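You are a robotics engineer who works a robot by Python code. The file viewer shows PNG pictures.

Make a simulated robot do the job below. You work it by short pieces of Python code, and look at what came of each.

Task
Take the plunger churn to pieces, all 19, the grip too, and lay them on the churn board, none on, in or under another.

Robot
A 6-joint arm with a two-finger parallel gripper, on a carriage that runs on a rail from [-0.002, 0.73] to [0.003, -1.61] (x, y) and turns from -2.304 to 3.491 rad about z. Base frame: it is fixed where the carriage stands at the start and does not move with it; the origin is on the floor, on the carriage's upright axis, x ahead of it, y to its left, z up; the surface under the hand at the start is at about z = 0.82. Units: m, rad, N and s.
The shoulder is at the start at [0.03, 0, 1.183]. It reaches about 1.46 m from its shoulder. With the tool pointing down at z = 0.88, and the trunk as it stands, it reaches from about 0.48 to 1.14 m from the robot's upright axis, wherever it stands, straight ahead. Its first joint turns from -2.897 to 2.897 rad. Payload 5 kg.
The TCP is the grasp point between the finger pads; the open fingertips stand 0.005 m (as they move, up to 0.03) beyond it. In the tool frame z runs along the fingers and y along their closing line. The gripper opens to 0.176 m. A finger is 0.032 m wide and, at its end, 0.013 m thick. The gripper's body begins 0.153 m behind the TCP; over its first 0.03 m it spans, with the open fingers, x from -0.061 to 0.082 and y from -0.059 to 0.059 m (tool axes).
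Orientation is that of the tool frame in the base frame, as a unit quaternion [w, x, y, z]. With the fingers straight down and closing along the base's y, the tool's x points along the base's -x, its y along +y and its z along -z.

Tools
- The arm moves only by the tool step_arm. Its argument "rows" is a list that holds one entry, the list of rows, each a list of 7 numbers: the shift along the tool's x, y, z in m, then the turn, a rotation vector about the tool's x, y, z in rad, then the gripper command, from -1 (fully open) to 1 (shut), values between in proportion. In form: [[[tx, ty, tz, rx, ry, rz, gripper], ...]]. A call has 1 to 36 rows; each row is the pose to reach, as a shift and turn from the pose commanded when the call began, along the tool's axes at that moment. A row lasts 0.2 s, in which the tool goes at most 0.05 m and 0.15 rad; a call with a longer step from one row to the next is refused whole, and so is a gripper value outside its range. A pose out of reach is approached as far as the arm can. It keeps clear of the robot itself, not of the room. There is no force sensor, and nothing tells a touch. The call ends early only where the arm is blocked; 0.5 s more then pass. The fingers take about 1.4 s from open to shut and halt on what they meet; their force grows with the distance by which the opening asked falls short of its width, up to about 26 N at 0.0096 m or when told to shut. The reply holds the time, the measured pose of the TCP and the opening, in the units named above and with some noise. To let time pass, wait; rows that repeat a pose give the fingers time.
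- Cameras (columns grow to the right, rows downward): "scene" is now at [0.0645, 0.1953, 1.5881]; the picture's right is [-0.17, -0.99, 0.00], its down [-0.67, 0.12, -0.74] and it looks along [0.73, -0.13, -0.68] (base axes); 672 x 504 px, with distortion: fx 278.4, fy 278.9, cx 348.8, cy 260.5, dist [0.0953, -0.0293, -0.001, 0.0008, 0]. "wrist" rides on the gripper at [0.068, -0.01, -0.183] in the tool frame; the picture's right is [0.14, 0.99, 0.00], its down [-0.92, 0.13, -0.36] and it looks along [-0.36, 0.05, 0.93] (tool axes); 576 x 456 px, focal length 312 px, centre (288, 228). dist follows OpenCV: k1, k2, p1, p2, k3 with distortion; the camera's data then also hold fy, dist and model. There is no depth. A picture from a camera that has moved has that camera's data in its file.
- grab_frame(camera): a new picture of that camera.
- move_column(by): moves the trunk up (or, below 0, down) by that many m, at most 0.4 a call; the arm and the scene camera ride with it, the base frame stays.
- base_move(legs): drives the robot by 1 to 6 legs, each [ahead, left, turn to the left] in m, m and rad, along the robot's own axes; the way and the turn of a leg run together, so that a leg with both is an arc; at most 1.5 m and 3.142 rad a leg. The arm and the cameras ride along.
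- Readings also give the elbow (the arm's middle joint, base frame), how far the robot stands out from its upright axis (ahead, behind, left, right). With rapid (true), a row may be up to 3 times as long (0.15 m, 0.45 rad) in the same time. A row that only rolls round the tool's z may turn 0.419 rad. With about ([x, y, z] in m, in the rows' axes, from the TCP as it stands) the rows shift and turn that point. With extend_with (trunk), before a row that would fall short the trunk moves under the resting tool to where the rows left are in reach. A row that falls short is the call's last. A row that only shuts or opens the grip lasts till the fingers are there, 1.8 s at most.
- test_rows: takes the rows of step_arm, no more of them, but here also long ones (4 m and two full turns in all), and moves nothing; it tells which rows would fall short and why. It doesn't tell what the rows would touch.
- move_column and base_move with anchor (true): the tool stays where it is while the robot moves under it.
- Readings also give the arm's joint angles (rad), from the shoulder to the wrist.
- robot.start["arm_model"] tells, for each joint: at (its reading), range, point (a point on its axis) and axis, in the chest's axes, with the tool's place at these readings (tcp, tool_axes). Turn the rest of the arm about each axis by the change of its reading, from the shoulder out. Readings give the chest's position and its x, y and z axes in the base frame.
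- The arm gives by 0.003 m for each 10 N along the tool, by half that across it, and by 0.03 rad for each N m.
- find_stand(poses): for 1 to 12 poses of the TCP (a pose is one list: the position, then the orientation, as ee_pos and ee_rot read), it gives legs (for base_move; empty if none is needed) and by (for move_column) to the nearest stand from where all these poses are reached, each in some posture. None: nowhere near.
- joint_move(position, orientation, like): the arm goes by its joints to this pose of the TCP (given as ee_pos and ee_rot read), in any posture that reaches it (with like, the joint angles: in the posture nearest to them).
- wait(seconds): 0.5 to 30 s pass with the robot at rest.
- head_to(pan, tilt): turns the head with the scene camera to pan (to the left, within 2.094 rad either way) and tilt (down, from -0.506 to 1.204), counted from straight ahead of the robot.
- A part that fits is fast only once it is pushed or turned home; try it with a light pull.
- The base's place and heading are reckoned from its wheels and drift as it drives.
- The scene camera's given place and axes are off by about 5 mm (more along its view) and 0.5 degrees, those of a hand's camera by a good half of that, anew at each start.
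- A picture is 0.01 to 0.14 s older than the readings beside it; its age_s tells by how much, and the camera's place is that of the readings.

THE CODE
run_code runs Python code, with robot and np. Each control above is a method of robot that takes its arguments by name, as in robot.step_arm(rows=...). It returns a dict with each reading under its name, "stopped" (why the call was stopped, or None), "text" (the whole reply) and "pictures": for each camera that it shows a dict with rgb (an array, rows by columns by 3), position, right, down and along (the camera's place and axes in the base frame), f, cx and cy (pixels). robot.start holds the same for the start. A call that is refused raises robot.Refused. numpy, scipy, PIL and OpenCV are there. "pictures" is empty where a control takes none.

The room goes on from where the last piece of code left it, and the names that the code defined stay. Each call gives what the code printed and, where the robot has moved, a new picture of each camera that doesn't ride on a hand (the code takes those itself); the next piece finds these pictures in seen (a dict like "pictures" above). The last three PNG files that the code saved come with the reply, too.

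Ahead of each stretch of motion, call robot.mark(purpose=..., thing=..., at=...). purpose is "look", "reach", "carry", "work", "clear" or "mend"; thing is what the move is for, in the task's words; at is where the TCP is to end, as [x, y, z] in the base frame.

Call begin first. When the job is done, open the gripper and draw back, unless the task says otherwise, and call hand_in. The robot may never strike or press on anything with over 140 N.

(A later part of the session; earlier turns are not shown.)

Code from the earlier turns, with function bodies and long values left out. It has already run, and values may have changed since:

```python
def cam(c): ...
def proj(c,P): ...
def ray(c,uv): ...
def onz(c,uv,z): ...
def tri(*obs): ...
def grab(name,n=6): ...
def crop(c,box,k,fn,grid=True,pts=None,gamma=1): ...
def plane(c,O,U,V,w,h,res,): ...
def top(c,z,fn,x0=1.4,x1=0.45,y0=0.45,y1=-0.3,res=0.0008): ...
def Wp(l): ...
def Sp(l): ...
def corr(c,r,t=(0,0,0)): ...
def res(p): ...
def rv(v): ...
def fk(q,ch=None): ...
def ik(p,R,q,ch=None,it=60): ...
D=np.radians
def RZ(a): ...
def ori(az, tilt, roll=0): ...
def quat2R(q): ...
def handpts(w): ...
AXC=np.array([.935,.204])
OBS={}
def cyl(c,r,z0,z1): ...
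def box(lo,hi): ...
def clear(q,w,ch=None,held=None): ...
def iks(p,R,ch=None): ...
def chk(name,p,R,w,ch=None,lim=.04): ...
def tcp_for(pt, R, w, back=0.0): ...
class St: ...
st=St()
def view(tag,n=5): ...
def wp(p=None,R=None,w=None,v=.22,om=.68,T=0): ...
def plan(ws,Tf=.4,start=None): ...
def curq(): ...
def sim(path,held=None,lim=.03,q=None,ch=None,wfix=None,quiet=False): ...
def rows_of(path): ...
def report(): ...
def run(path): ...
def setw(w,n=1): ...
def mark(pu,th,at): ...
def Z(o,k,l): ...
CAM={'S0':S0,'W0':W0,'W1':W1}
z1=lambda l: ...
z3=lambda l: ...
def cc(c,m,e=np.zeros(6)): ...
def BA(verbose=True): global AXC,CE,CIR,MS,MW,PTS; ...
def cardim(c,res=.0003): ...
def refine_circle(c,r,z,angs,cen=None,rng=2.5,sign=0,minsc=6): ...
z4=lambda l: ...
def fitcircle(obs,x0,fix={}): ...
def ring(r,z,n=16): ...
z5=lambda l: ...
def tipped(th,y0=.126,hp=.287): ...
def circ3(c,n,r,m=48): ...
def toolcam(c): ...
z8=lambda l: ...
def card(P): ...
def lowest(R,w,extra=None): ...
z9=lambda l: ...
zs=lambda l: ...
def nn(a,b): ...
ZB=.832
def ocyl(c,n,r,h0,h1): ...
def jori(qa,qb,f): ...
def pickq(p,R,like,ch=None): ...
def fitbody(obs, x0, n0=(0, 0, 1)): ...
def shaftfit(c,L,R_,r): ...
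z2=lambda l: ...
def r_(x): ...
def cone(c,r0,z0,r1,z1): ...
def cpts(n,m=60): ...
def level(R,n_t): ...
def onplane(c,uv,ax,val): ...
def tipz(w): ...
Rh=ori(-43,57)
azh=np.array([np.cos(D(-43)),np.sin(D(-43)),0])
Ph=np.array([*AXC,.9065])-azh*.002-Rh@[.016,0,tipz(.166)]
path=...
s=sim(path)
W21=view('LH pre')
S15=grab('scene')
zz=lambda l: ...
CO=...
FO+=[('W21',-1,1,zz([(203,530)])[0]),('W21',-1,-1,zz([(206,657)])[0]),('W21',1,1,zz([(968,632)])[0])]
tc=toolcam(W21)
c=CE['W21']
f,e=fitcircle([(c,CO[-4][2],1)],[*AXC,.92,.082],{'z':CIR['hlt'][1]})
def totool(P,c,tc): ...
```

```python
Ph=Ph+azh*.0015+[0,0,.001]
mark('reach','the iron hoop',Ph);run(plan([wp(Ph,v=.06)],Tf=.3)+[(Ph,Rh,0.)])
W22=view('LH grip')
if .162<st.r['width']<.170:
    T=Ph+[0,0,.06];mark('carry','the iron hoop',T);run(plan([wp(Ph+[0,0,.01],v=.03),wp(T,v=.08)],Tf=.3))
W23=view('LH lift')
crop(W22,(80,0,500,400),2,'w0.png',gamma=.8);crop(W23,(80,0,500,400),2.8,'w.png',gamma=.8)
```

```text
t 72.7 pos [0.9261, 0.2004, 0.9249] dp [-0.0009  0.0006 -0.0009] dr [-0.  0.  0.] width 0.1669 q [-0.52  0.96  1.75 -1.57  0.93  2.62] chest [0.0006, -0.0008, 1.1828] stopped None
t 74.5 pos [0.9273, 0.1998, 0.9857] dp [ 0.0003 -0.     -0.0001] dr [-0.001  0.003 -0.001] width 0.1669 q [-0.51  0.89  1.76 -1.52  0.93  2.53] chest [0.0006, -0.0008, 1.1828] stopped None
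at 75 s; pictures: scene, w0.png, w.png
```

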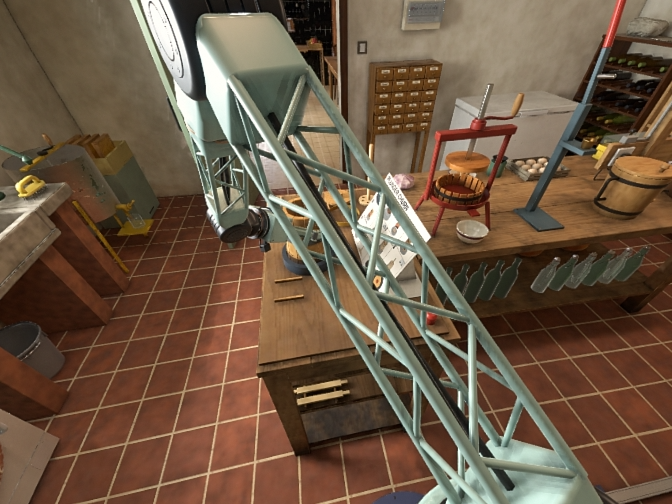

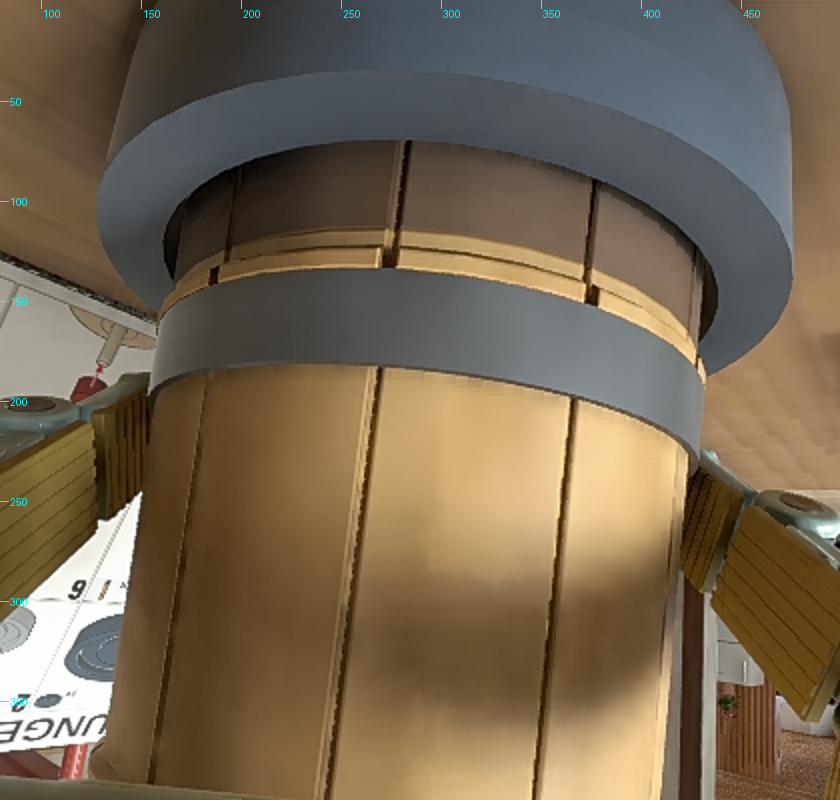

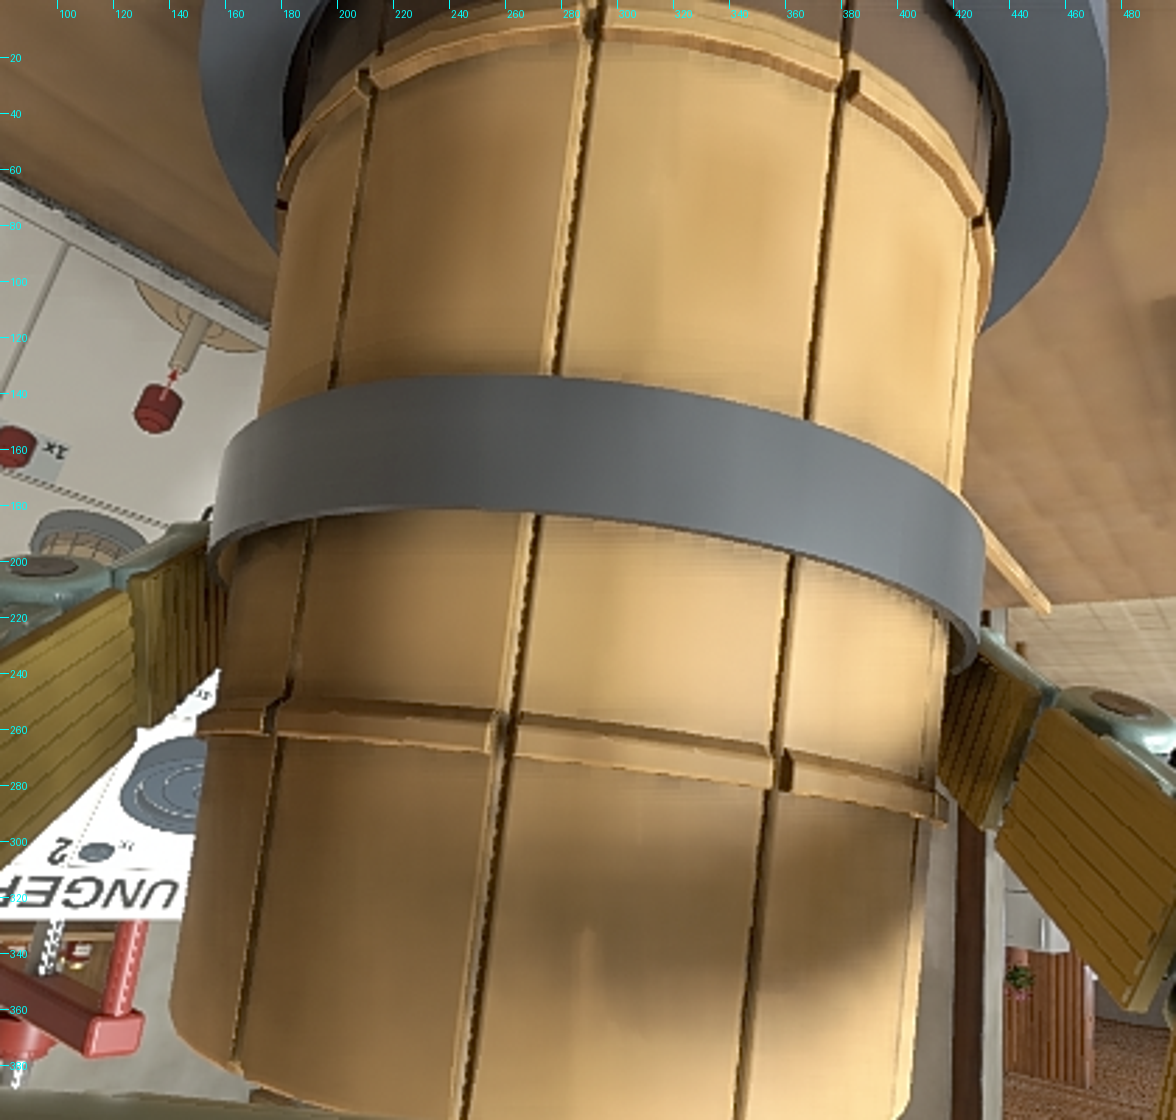

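```python
crop(W23,(135,120,450,310),4,'w.png',gamma=.8)
c=cc(W23,MW);zz=lambda l:Z((80,0),2.8,l)
ob=[(c,.019,.083,zz([(210,560),(240,533),(320,516),(430,508),(550,512),(700,533),(800,556),(900,592),(960,628),(979,652)])),
(c,0,.0845,zz([(235,437),(300,402),(400,381),(500,374),(600,379),(720,398),(820,424),(910,462),(970,505)]))]
hc,hn,e=fitbody(ob,[.927,.2,.963]);print(hc,hn,e)
print(fitcircle([(c,zz([(281,190),(300,140),(365,85),(470,42),(590,24),(720,40),(850,90),(930,150),(980,220),(992,280)]),1)],[*AXC,.903,.084],{'z':.9034}))
for n,uv in(('beadL',(197,724)),('beadR',(947,812)),('hoopL',(209,555)),('hoopR',(981,630)),('topL',(170,1000)),('topR',(912,1090)),('lowL',(277,200)),('lowR',(994,275))):
    p,v=ray(c,zz([uv]));v=v[0,:2]/np.linalg.norm(v[0,:2]);d=AXC-p[:2];print(n,round(float(v[0]*d[1]-v[1]*d[0]),4))
```

```text
[0.9274 0.201  0.9634] [ 0.0138 -0.0111  0.9998] 1.225088192959002
(array([0.9259, 0.2012, 0.9034, 0.0833]), np.float64(0.27))
beadL 0.0777
beadR -0.0781
hoopL 0.0819
hoopR -0.0834
topL 0.0726
topR -0.0735
lowL 0.0836
lowR -0.0846
at 75 s; pictures: w.png
```

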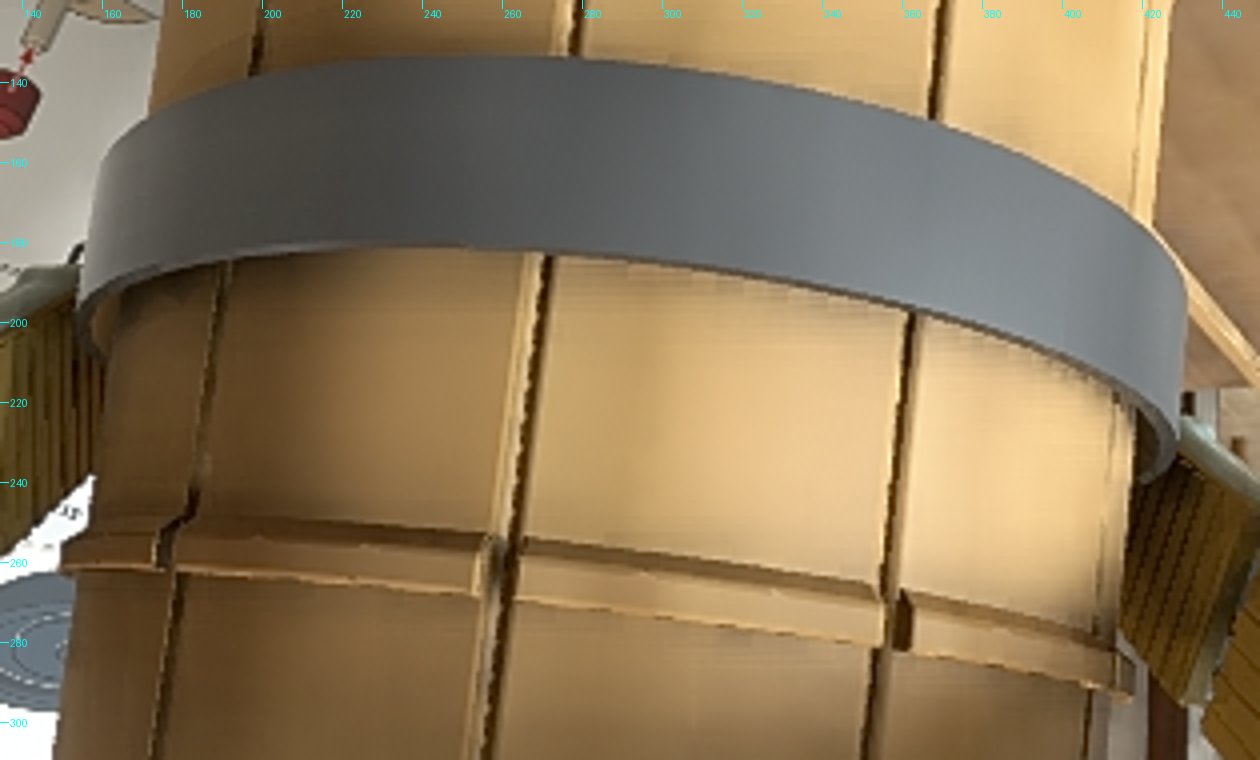

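```python
T=st.p+[0,0,.125];mark('carry','the iron hoop',T);run(plan([wp(st.p+[0,0,.06],v=.06),wp(T,v=.12)],Tf=.3))
W24=view('LH top');S16=grab('scene')
crop(W24,(80,0,500,400),2.8,'w.png',gamma=.8);crop(S16,(235,160,355,290),8,'s.png')
```

```text
t 77.0 pos [0.927, 0.1989, 1.1078] dp [ 0.     -0.0009 -0.003 ] dr [-0.001  0.003 -0.001] width 0.1669 q [-0.51  0.74  1.74 -1.4   0.95  2.33] chest [0.0007, -0.0008, 1.1828] stopped None
at 77 s; pictures: scene, w.png, s.png
```

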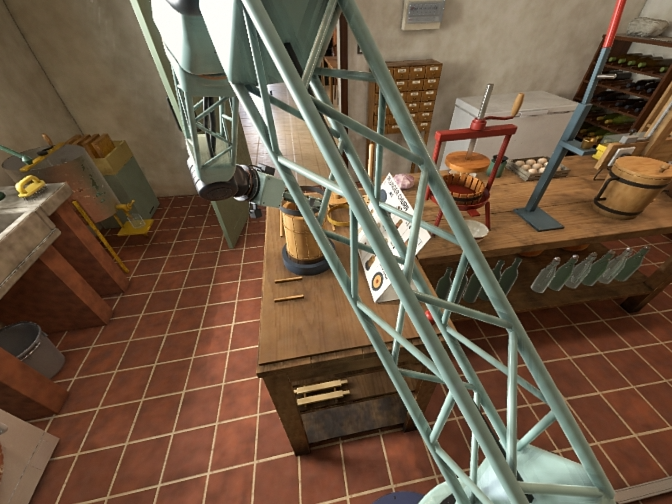

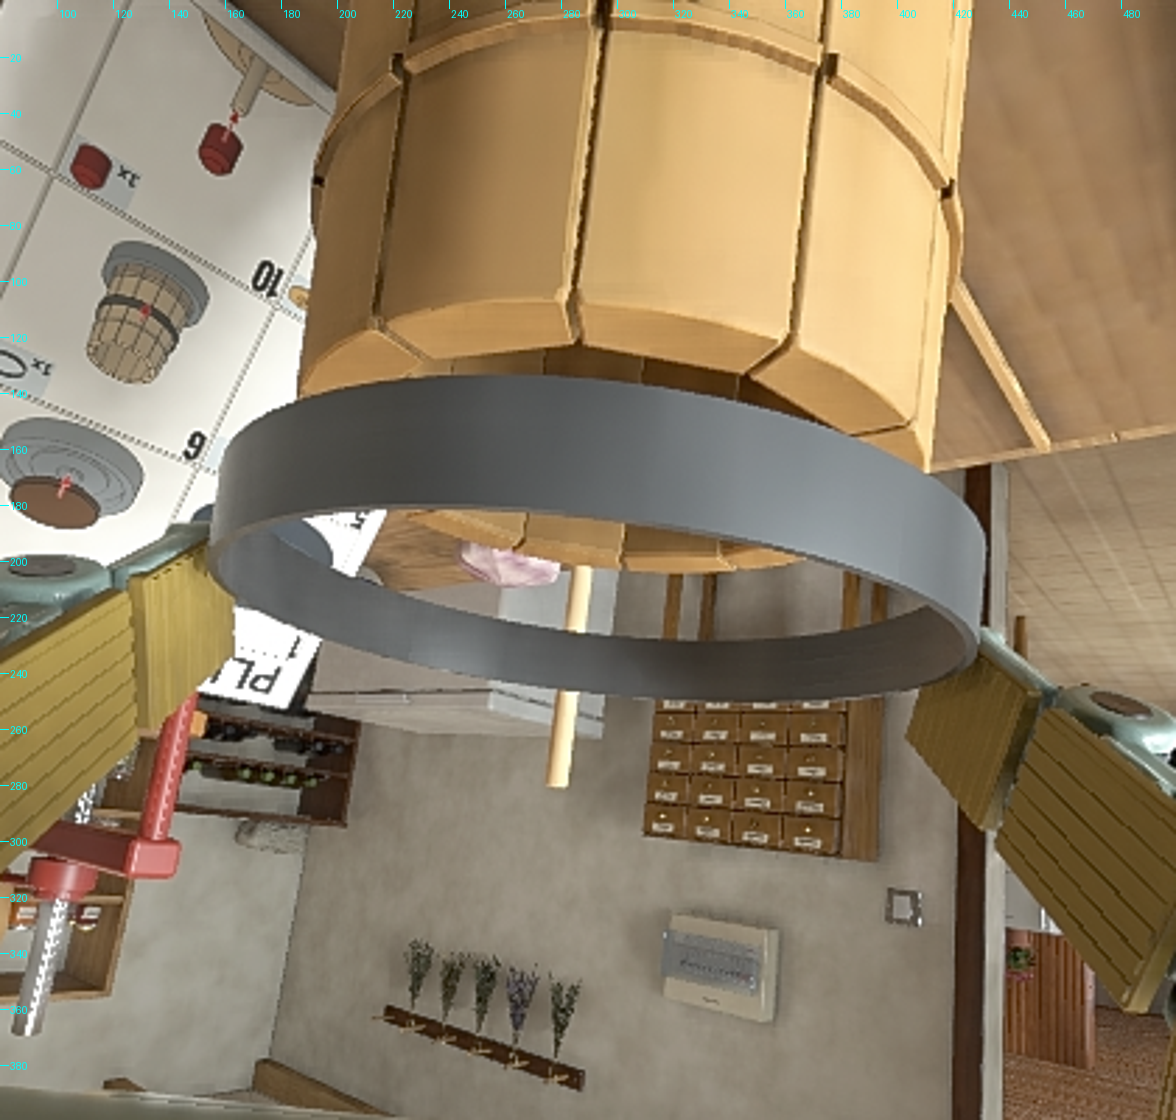

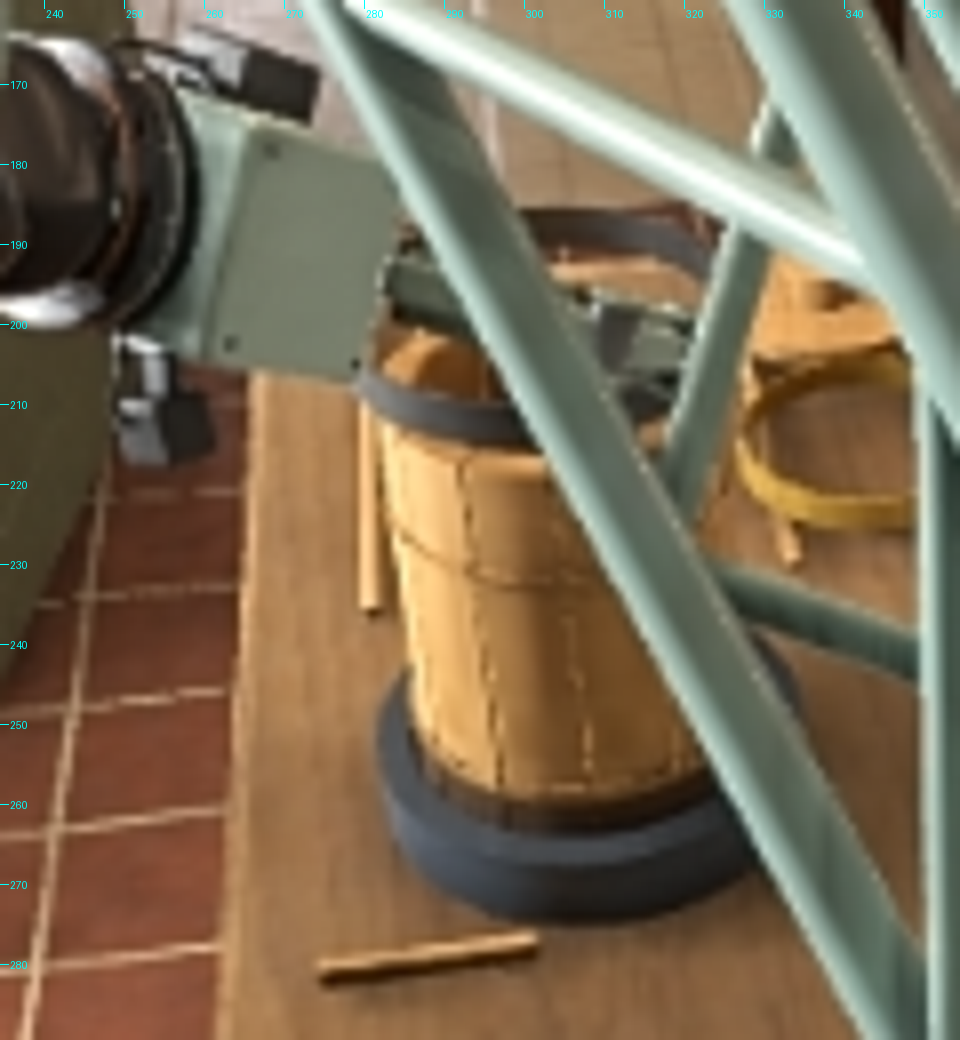

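```python
c=cc(W24,MW);zz=lambda l:Z((80,0),2.8,l)
ob=[(c,.018,.0828,zz([(210,560),(240,530),(320,511),(430,503),(550,509),(700,530),(800,554),(900,592),(960,626),(979,652),(940,684),(850,697),(700,699),(550,688),(400,664),(280,624),(225,592)])),
(c,0,.0842,zz([(235,437),(300,400),(400,380),(500,374),(600,379),(720,398),(820,424),(910,462),(970,505)]))]
hc,hn,e=fitbody(ob,[.927,.2,1.085]);print(hc,hn,e)
tc=toolcam(W24);hc_t=totool(hc,c,tc);hn_t=totool(hc+hn,c,tc)-hc_t
R2=level(ori(-40,57),hn_t);LHC=np.array([1.2,.259,.8435]);P2=LHC-R2@hc_t
hoop=circ3(hc_t,hn_t,.085,24)
path=plan([wp(st.p+[.03,.02,.008],v=.15),wp([1.16,.275,1.11],R2),wp(P2+[0,.008,.17]),wp(P2+[0,0,.02]),wp(P2,v=.05)],Tf=.5)
s=sim(path,held=hoop,wfix=.167,lim=.04);print(P2)
if s['err']<1e-3 and min(v[0] for k,v in s['worst'].items() if 'barrel' in k)>.015:
    mark('carry','the iron hoop',P2)
    if run(path):
        mark('clear','the iron hoop',P2);setw(.176)
    W25=view('LH placed');crop(W25,(0,0,576,456),2,'w.png',gamma=.8)
```

```text
[0.9261 0.2011 1.0884] [ 0.0061 -0.001   1.    ] 1.4335689714316073
rows 16 err 0.0000 maxdq [0.01 0.07 0.14 0.04 0.02 0.09] qend [-0.43  1.35  0.85 -1.28  0.91  1.97] min|q6| 0.91 minq4 0.85 {'table:fing': (0.014, 15), 'table:held': (0.011, 15), 'barrel:fing': (0.029, 0), 'barrel:held': (0.027, 0)}
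[1.2001 0.2578 0.8638]
t 80.4 pos [1.2008, 0.2577, 0.863] dp [ 0.0007 -0.0001 -0.0008] dr [-0.004 -0.001  0.002] width 0.1669 q [-0.43  1.35  0.85 -1.28  0.92  1.97] chest [0.0007, -0.0007, 1.1828] stopped None
t 81.2 pos [1.2008, 0.2577, 0.8631] dp [ 0.0007 -0.0001 -0.0007] dr [-0.004  0.    -0.001] width 0.176 q [-0.43  1.35  0.85 -1.28  0.92  1.97] chest [0.0006, -0.0008, 1.1828] stopped None
at 81 s; pictures: scene, w.png
```

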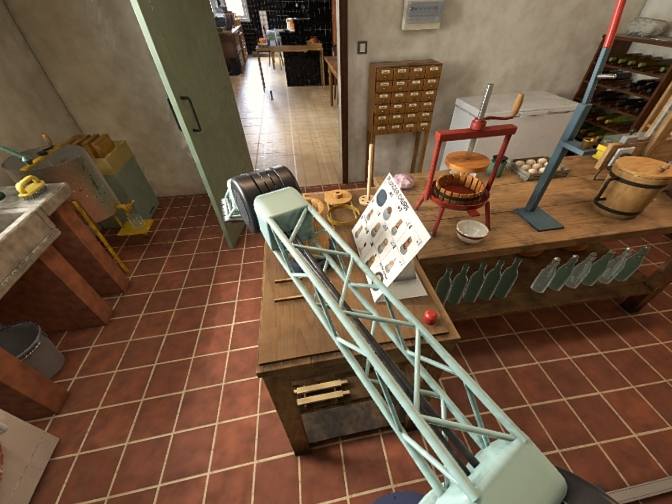

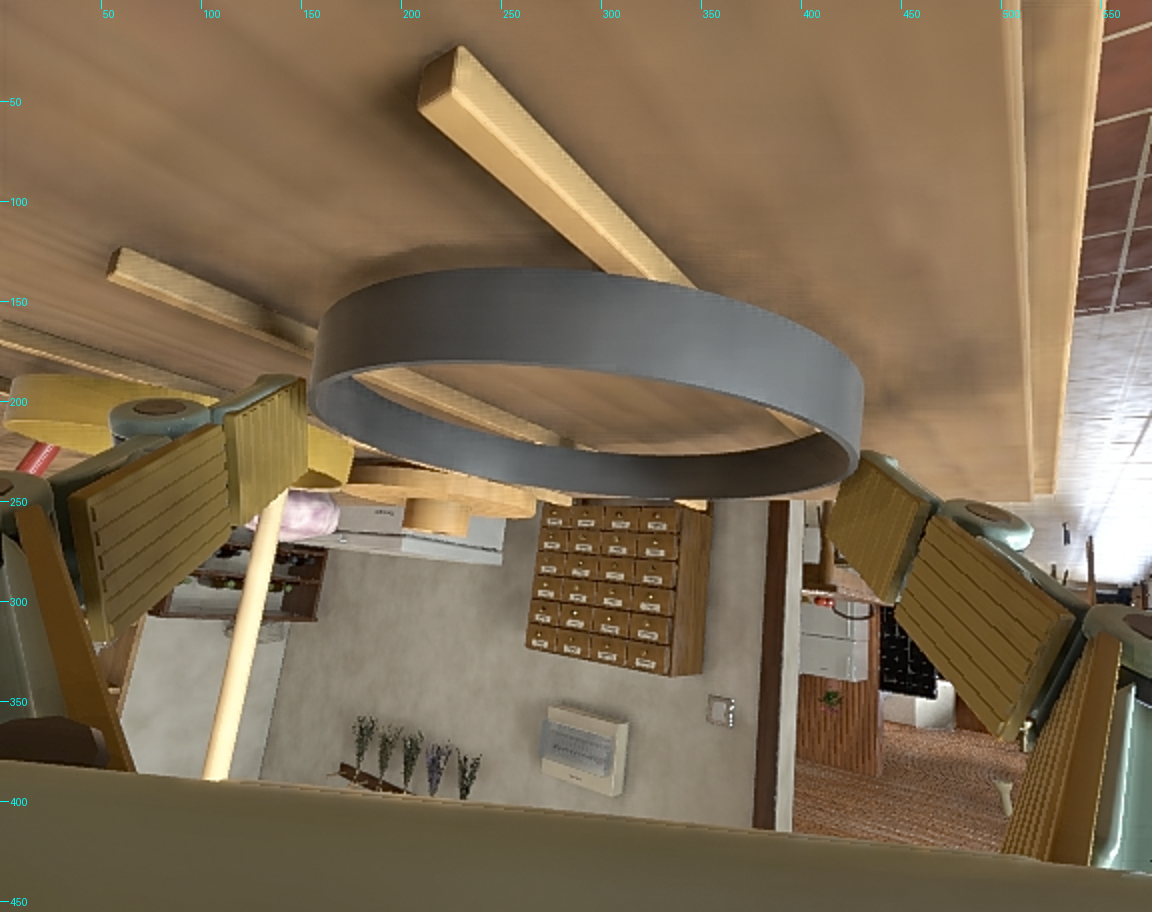

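```python
OBS['LH']=cyl(np.array([1.2,.259]),.085,.8,.862)
ZT=1.066;LAM=3.1;SL=.22;TH=.0145
def stave_frame(th):
    er=np.array([np.cos(D(th)),np.sin(D(th)),0]);u=er*np.cos(D(LAM))+np.array([0,0,1])*np.sin(D(LAM));a=er*np.sin(D(LAM))-np.array([0,0,1])*np.cos(D(LAM))
    return np.array([*AXC,ZT])+er*.0575,np.c_[u,np.cross(a,u),a]     # origin: top, middle of inner face; axes: outward, across, down
def stave_pts(L=None,n=2):
    L=SL if L is None else L;P=[]
    for f in np.linspace(0,1,n):
        wi=.0148+.0033*f;wo=.018+.0033*f
        P+=[(0,wi,L*f),(0,-wi,L*f),(.0118,wo,L*f),(.0118,-wo,L*f),(TH,0,L*f)]
    return np.array(P)
ST={k:stave_frame(12.3+30*k) for k in range(12)}
def stave_obs(o,S):
    def f(P):
        Q=(P-o)@S;d=np.stack([np.maximum(-Q[:,0],Q[:,0]-.015),np.abs(Q[:,1])-(.018+.0033*np.clip(Q[:,2]/SL,0,1)),np.maximum(-Q[:,2],Q[:,2]-SL)],1)
        return np.linalg.norm(np.maximum(d,0),axis=1)+np.minimum(d.max(1),0)
    return f
def grasp_pose(k,mode,side,d=.02):
    o,S=ST[k];u,t,a=S.T
    if mode=='R': x=t*side;c=o+u*TH/2;w=TH
    else: x=u*side;c=o+u*.0108;w=.036
    R=np.c_[x,np.cross(a,x),a];return c+a*(d-tipz(w)),R
for sd_ in(1,-1):
    P,R=grasp_pose(6,'R',sd_);print(sd_,R[:,0]);chk('g',P,R,.035,lim=0)
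P6,R6=grasp_pose(6,'R',-1)
path=plan([wp(st.p+[0,0,.05],v=.15),wp([1.15,.30,1.06],ori(-45,48),w=.12),wp([1.0,.27,1.16],ori(-60,22),w=.06),wp(P6-R6[:,2]*.075,R6,w=.036),wp(P6-R6[:,2]*.04,v=.1)],Tf=.5)
s=sim(path)
```

```text
1 [-0.213  0.977 -0.   ]
g [[-0.22, 0.72, 1.47, 0.0, 1.01, 1.58]] {'barrel:fing': -0.022}
-1 [ 0.213 -0.977  0.   ]
g [[-0.22, 0.72, 1.47, 0.0, 1.01, -1.56]] {'barrel:fing': -0.022}
rows 35 err 0.0000 maxdq [0.02 0.06 0.05 0.13 0.05 0.17] qend [-0.22  0.69  1.43  0.    1.08 -1.56] min|q6| 0.90 minq4 0.85 {'table:fing': (0.022, 0), 'barrel:fing': (0.018, 34), 'LH:fing': (0.002, 0)}
at 81 s; pictures: none, as the robot has not moved
```

```python
P6,R6=grasp_pose(6,'R',1)
path=plan([wp(st.p+[0,0,.05],v=.15),wp([1.15,.30,1.06],ori(-45,48),w=.12),wp([1.0,.27,1.17],ori(-60,22),w=.06),wp(P6-R6[:,2]*.08,R6,w=.036),wp(P6-R6[:,2]*.04,v=.1)],Tf=.5)
s=sim(path);mark('reach','a stave',P6);run(path)
def rimpts(ks): return np.array([ST[k][0]+ST[k][1]@p for k in ks for p in stave_pts()[:5]])
W26=view('s6 pre');crop(W26,(100,60,400,330),4,'w.png',pts=proj(cc(W26,MW),rimpts(range(12))),gamma=.8)
```

```text
rows 18 err 0.0000 maxdq [0.05 0.06 0.1  0.12 0.05 0.07] qend [-0.22  0.69  1.43  0.    1.08  1.58] min|q6| 0.92 minq4 0.85 {'table:fing': (0.022, 0), 'barrel:fing': (0.018, 17), 'LH:fing': (0.002, 0)}
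t 85.4 pos [0.8653, 0.1861, 1.1116] dp [-0.0005 -0.001  -0.0024] dr [-0.001  0.001  0.001] width 0.0361 q [-0.22  0.7   1.43 -0.    1.07  1.58] chest [0.0005, -0.0008, 1.1828] stopped None
at 85 s; pictures: scene, w.png
```

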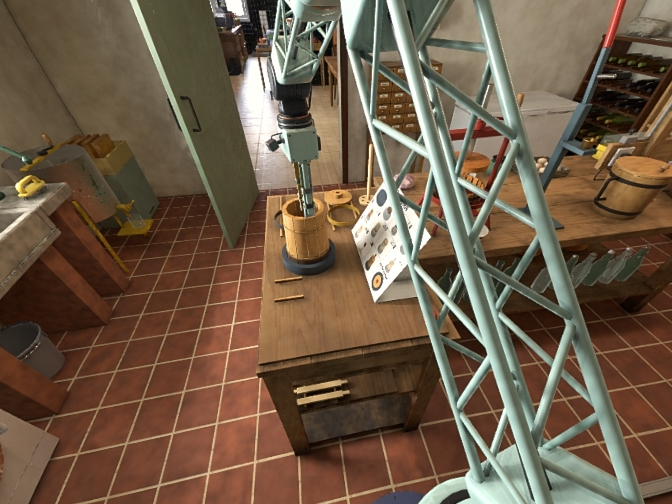

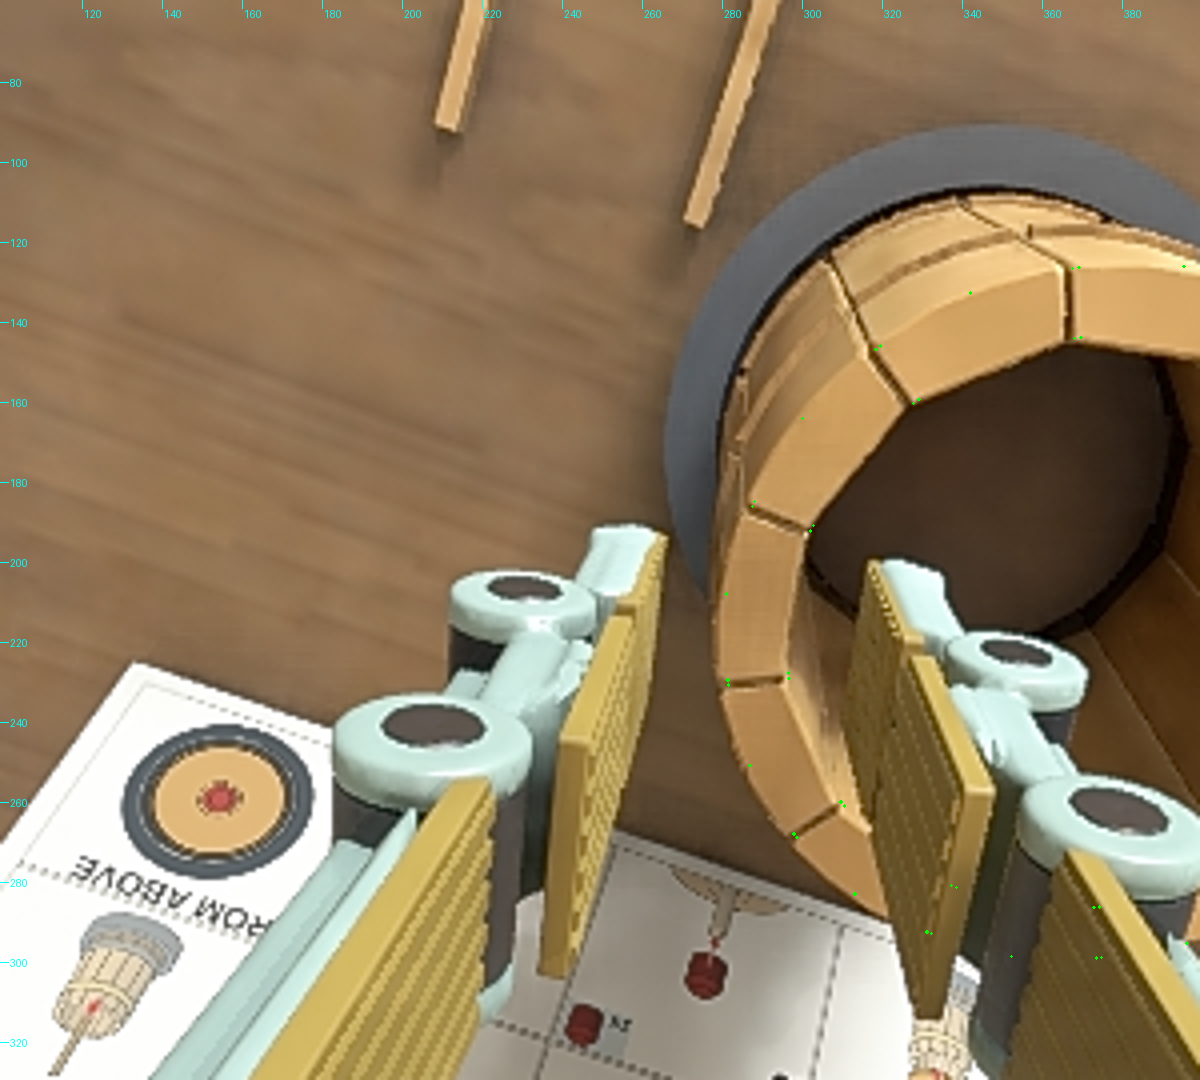

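```python
P6=P6+[-.0008,0,.001]
mark('reach','a stave',P6);run(plan([wp(P6,v=.09)],Tf=.3)+[(P6,R6,0.)])
W27=view('s6 grip');print(st.r['width'])
if .011<st.r['width']<.019:
    T=P6+[0,0,.055];mark('carry','a stave',T);run(plan([wp(P6+[0,0,.008],v=.04),wp(T,v=.1)],Tf=.3))
W28=view('s6 lift');S17=grab('scene',10)
crop(W27,(200,120,400,300),4,'w0.png',gamma=.8);crop(W28,(200,60,450,300),4,'w.png',gamma=.8);crop(S17,(270,180,350,285),10,'s.png',gamma=.8)
```

```text
t 87.2 pos [0.8642, 0.1865, 1.0747] dp [ 0.0013 -0.0001 -0.0003] dr [-0.003  0.002 -0.002] width 0.0156 q [-0.22  0.72  1.46 -0.    1.01  1.58] chest [0.0006, -0.0008, 1.1828] stopped None
0.0156
t 88.6 pos [0.8628, 0.1869, 1.1284] dp [-0.0001  0.0003 -0.0016] dr [-0.001  0.001 -0.002] width 0.0156 q [-0.22  0.68  1.42 -0.    1.1   1.58] chest [0.0007, -0.0008, 1.1828] stopped None
at 89 s; pictures: scene, w0.png, w.png, s.png
```

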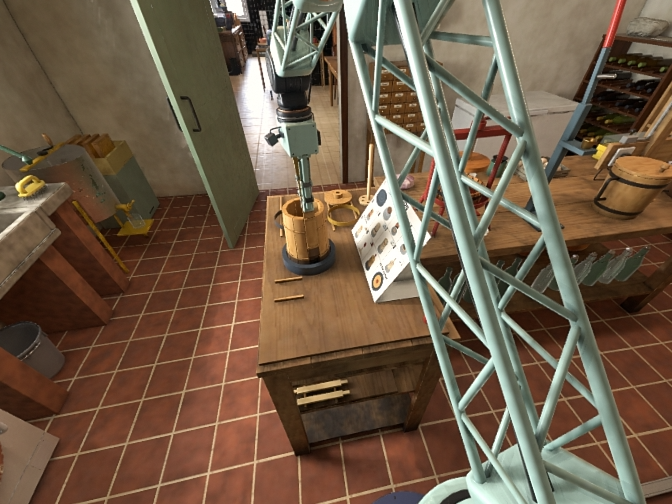

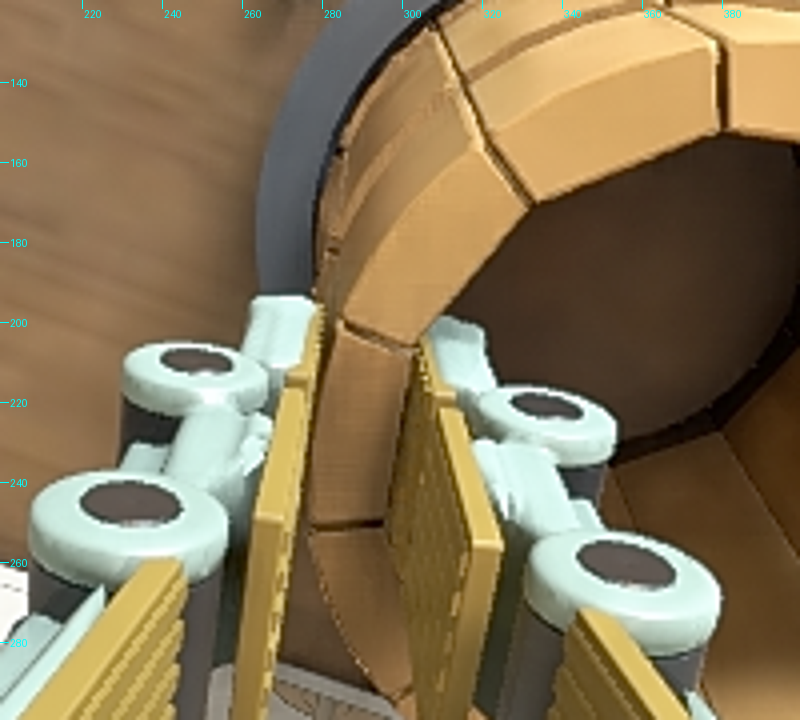

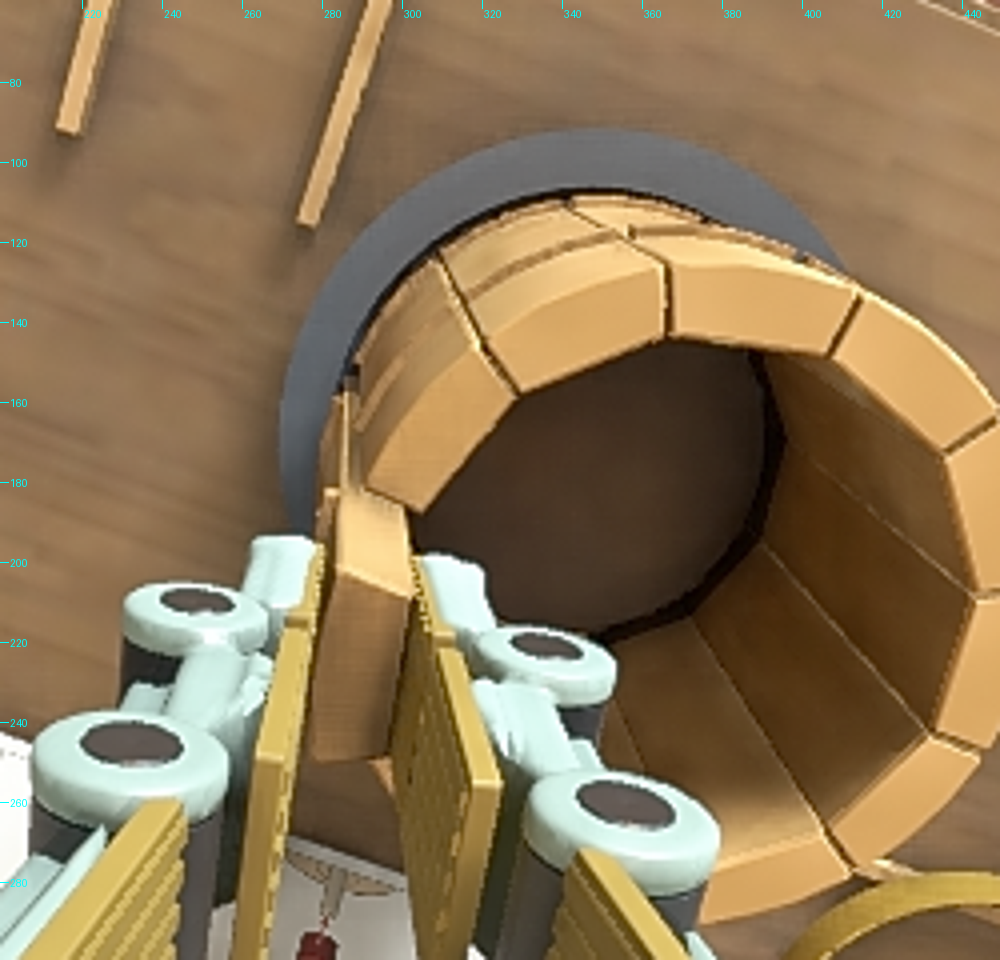

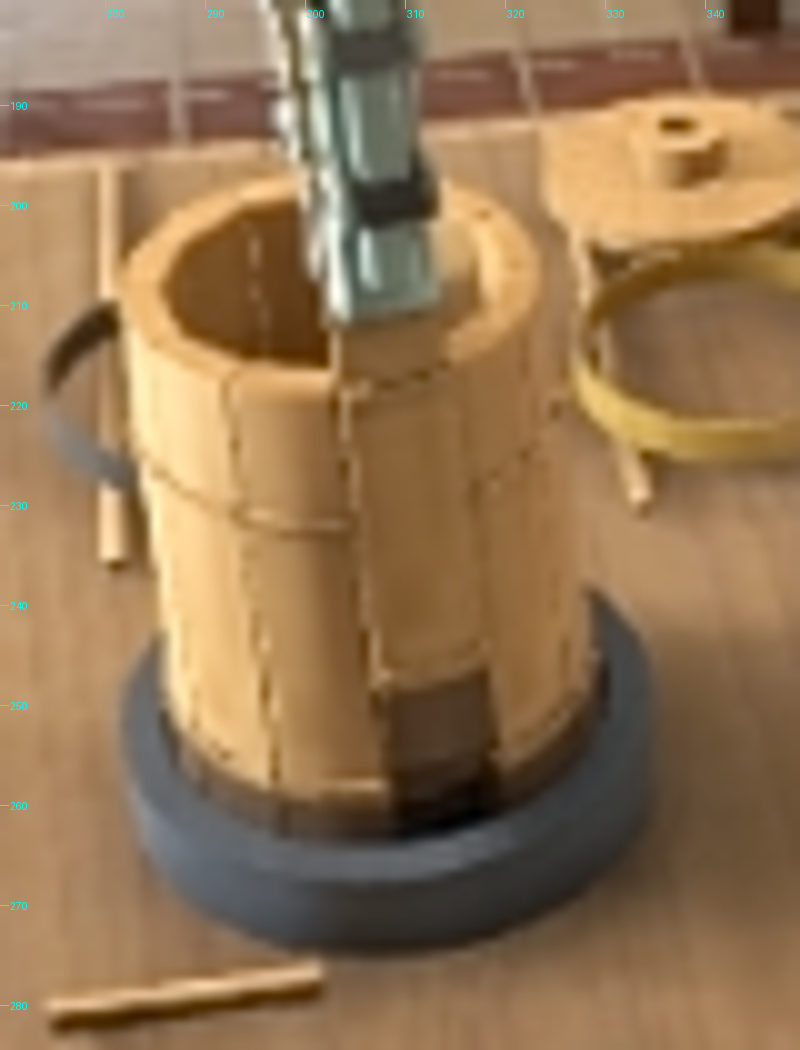

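```python
S17c=cc(S17,MS);crop(S17,(298,238,328,270),30,'s.png',gamma=.55)
for uv in[(313,256.0),(313,257.5),(312.7,247.3),(311,217.5)]:
    print(uv,onplane(S17c,[uv],0,.8435),onplane(S17c,[uv],0,.85))
print('ref foot inner',onplane(S17c,[(309,263.3)],0,AXC[0]-.087),'bead',onplane(S17c,[(302,258.3)],0,AXC[0]-.083))
tc=toolcam(W28);zz=lambda l:Z((200,60),4,l)
for z in(.006,.008,.010):print(z,onz(tc,zz([(337,565),(408,597),(313,760),(390,757)]),z))
```

```text
(313, 256.0) [[0.8435 0.1855 0.9091]] [[0.85   0.1855 0.9034]]
(313, 257.5) [[0.8435 0.1862 0.9018]] [[0.85   0.1861 0.896 ]]
(312.7, 247.3) [[0.8435 0.1829 0.9503]] [[0.85   0.1828 0.945 ]]
(311, 217.5) [[0.8435 0.177  1.0761]] [[0.85   0.1769 1.0718]]
ref foot inner [[0.8396 0.2035 0.8789]] bead [[0.8436 0.2262 0.9043]]
0.006 [[ 0.018  -0.0053  0.006 ]
 [ 0.0142  0.0068  0.006 ]
 [-0.0167 -0.0048  0.006 ]
 [-0.0144  0.0081  0.006 ]]
0.008 [[ 0.0174 -0.0052  0.008 ]
 [ 0.0136  0.007   0.008 ]
 [-0.0176 -0.0048  0.008 ]
 [-0.0153  0.0083  0.008 ]]
0.01 [[ 0.0168 -0.0052  0.01  ]
 [ 0.013   0.0072  0.01  ]
 [-0.0185 -0.0047  0.01  ]
 [-0.0162  0.0084  0.01  ]]
at 89 s; pictures: s.png
```

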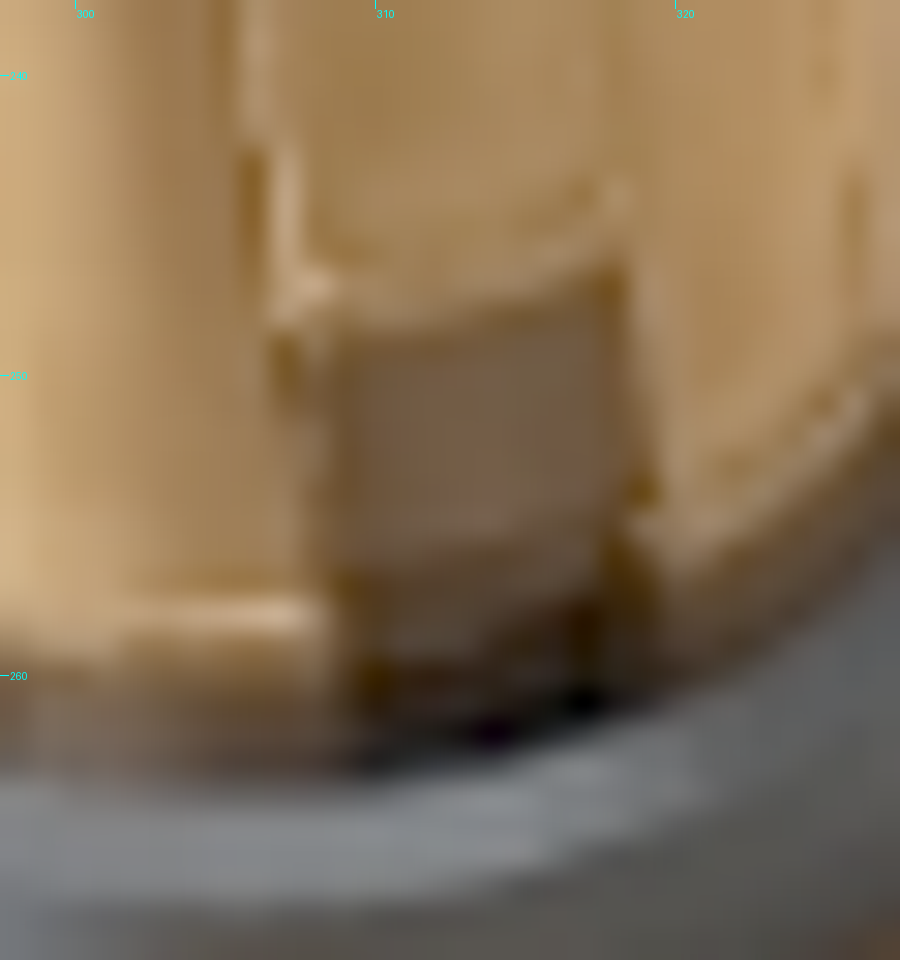

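```python
TH=.0156;EZ=np.array([0,0,1.])
def lay(mode,free,af,side,f=None,tau=25,beta=28,d=.02,drag=.010,L=None,gap=.002,zb=None,th0=None):
    """poses for tipping a stave over on its lower end. free: xy of the middle of its free end when laid; af: direction top->free end;
    side=+1: camera on the tipping side; f: side it is leaned and let down to (radial pinch)"""
    L=SL if L is None else L;zb=ZB if zb is None else zb
    af=np.array([*af[:2],0.]);w=TH if mode=='R' else .036;B=stave_pts(L);H,nf=handpts(w)
    hs=np.array([TH/2 if mode=='R' else .0108,0,d/2]);ht=np.array([0,0,tipz(w)-d/2])
    f=None if f is None else np.array([*f[:2],0.])
    def frames(th,b,psi):
        pit=np.cross(-EZ,af);u=-f if mode=='R' else af;S0=np.c_[u,np.cross(-EZ,u),-EZ];x=-af*side;T0=np.c_[x,np.cross(-EZ,x),-EZ]
        Rb=rv(EZ*psi)@(rv(np.cross(EZ,f)*D(b)) if mode=='R' else np.eye(3))
        return Rb@rv(pit*D(th))@S0,Rb@rv(pit*D(min(th,tau)))@T0
    def pose(th,b,psi,dr):
        S,T=frames(th,b,psi);Q=B@S.T;lo=Q[5:]
        if mode=='R':
            ref=lo[:2][np.argmin(lo[:2]@af*(-1 if False else 1)) if th<80 else np.argmin(lo[:2,2])];tgt=np.array([*free,0])-f*.018
        else: ref=lo[:2].mean(0);tgt=np.array([*free,0])
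        o=tgt+af*dr-ref;o[2]=zb-lo[:,2].min();return o+S@hs-T@ht,T,o,S
    def fin(psi):
        for th in np.arange(80,90.01,.1):
            P,T,o,S=pose(th,beta,psi,0)
            if (H[:nf]@T.T+P)[:,2].min()<ZB+gap:break
        return th,o,S
    psi=0;the,o,S=fin(0)
    if mode=='R':
        c=B[:2]@S.T+o;c=c[np.argmin(c[:,2])];e=(np.array([*free,0])-f*.0118-c)@f;psi=e/L*np.sign(np.cross(-af,f)[2]);the,o,S=fin(psi)
    th0=tau if th0 is None else th0
    out=[];ct=lambda t:1/np.tan(D(t))
    for th in np.linspace(th0,the,12):
        k=np.clip((th-45)/(the-45),0,1);P,T,o,S=pose(th,beta*k,psi,drag*(ct(th)-ct(the))/(ct(th0)-ct(the)));out.append((P,T))
    info=dict(the=the,psi=psi,endgap=(B[:5]@S.T+o)[:,2].min()-ZB,o=o,S=S,ht=ht,hs=hs)
    return out,info
def held_pts(k,P,R):
    o,S=ST[k];return (stave_pts(n=6)@S.T+o-P)@R
ls,info=lay('R',(.533,.152),(0,-1),1,f=(1,0));print(info['the'],info['psi'],info['endgap']);print(np.array([p for p,R in ls]))
hp6=held_pts(6,P6,R6)
T=np.array([.70,.19,1.125]);path=plan([wp(st.p+[-.05,-.008,.0],v=.15),wp(T,ori(-85,4))]);sim(path,held=hp6,wfix=TH)
run(path);S18=grab('scene',10);S18c=cc(S18,MS)
crop(S18,(270,200,350,320),9,'s.png',pts=proj(S18c,np.r_[hp6[:5],hp6[-5:]]@st.R.T+st.p),gamma=.8)
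```

```text
88.19999999999953 -0.006396761425469572 0.009013781213962124
[[0.5077 0.2219 1.0474]
 [0.5078 0.2435 1.0395]
 [0.508  0.2636 1.0296]
 [0.5081 0.2822 1.0179]
 [0.5139 0.2993 1.0043]
 [0.5236 0.3147 0.9884]
 [0.531  0.3285 0.9706]
 [0.536  0.3404 0.9513]
 [0.5383 0.3505 0.9316]
 [0.5378 0.3586 0.9115]
 [0.5346 0.3647 0.8914]
 [0.5286 0.3688 0.8717]]
rows 7 err 0.0000 maxdq [0.03 0.05 0.1  0.03 0.06 0.09] qend [-0.31  0.46  1.87 -0.09  0.84  1.86] min|q6| 0.84 minq4 1.42 {'barrel:held': (-0.008, 0), 'foot:held': (0.026, 0)}
t 90.5 pos [0.7006, 0.1889, 1.1241] dp [ 0.0006 -0.0011 -0.0009] dr [0.    0.005 0.003] width 0.0156 q [-0.31  0.46  1.87 -0.09  0.83  1.85] chest [0.0005, -0.0008, 1.1828] stopped None
at 90 s; pictures: scene, s.png
```

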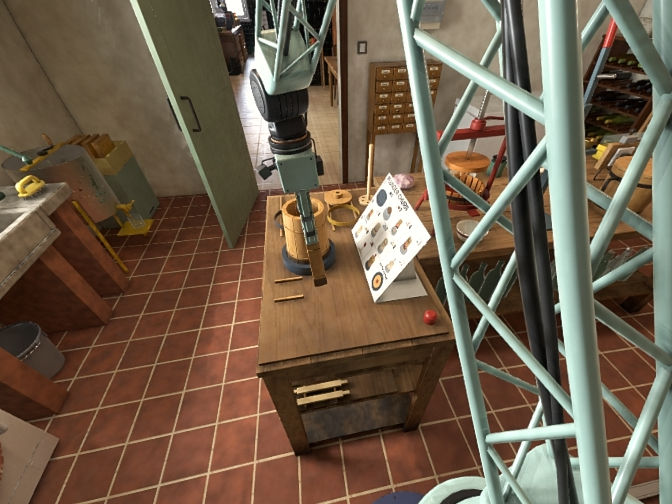

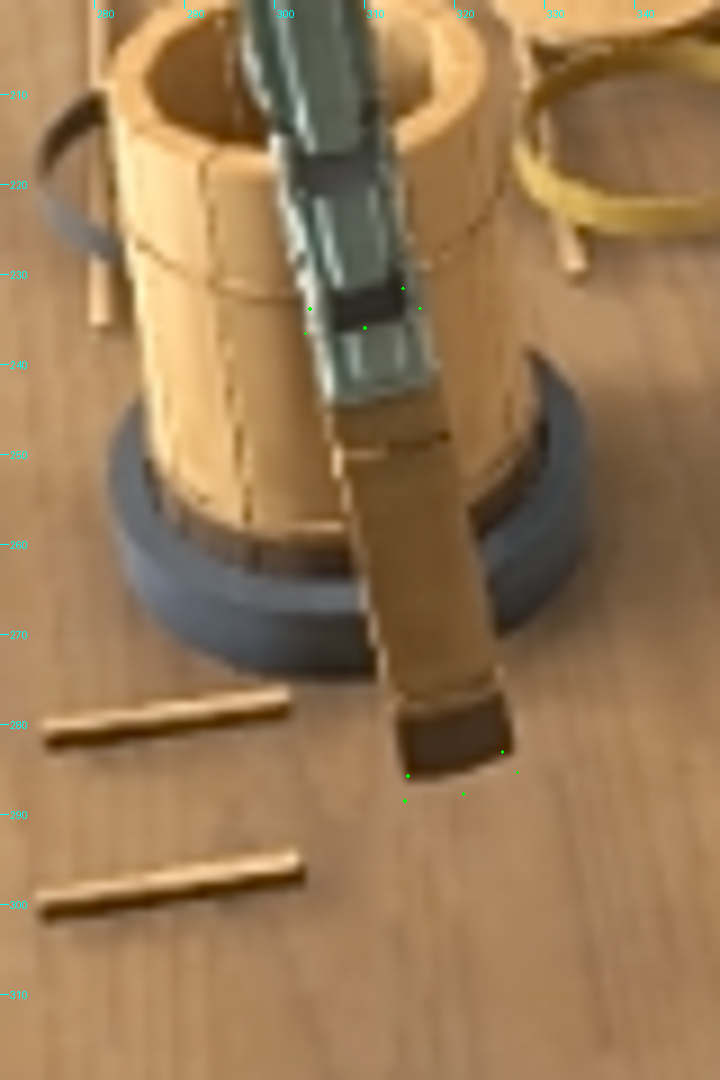

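```python
SL=.21
ls,info=lay('R',(.535,.155),(0,-1),1,f=(1,0));print(info['the'],info['psi'],info['endgap'])
def lay_ws(ls): return [wp(ls[0][0]+[0,0,.025],ls[0][1]),wp(ls[0][0],v=.08)]+[wp(p,R,v=.16 if i<8 else .09) for i,(p,R) in enumerate(ls[1:])]
path=plan([wp([.57,.205,1.10],ori(-88,17))]+lay_ws(ls),Tf=.3)
s=sim(path,wfix=TH);t=robot.test_rows(rows=[rows_of(path)])['text'];print(t)
```

```text
88.09999999999954 -0.006585041821508383 0.00905972497503138
rows 18 err 0.0000 maxdq [0.07 0.07 0.08 0.08 0.06 0.15] qend [-0.66  0.94  1.7  -0.07  1.14  2.18] min|q6| 0.82 minq4 1.70 {'table:fing': (0.002, 17)}
every row is in reach
at 90 s; pictures: scene
```

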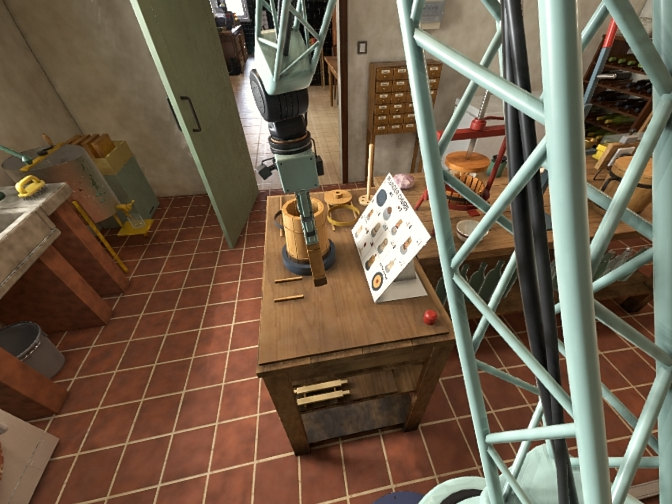

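```python
mark('carry','a stave',path[-1][0]);run(path)
W29=view('s6 laid');S19=grab('scene',8)
mp=stave_pts(n=5)@info['S'].T+info['o']
crop(W29,(170,130,410,400),4,'w.png',pts=proj(cc(W29,MW),mp),gamma=.7);crop(S19,(240,290,350,380),9,'s.png',pts=proj(cc(S19,MS),mp),gamma=.8)
```

```text
t 94.6 pos [0.5308, 0.3603, 0.8706] dp [ 0.0002 -0.0014 -0.0011] dr [-0.008 -0.001 -0.002] width 0.0156 q [-0.66  0.94  1.7  -0.08  1.14  2.19] chest [0.0007, -0.0007, 1.1828] stopped None
at 95 s; pictures: scene, w.png, s.png
```

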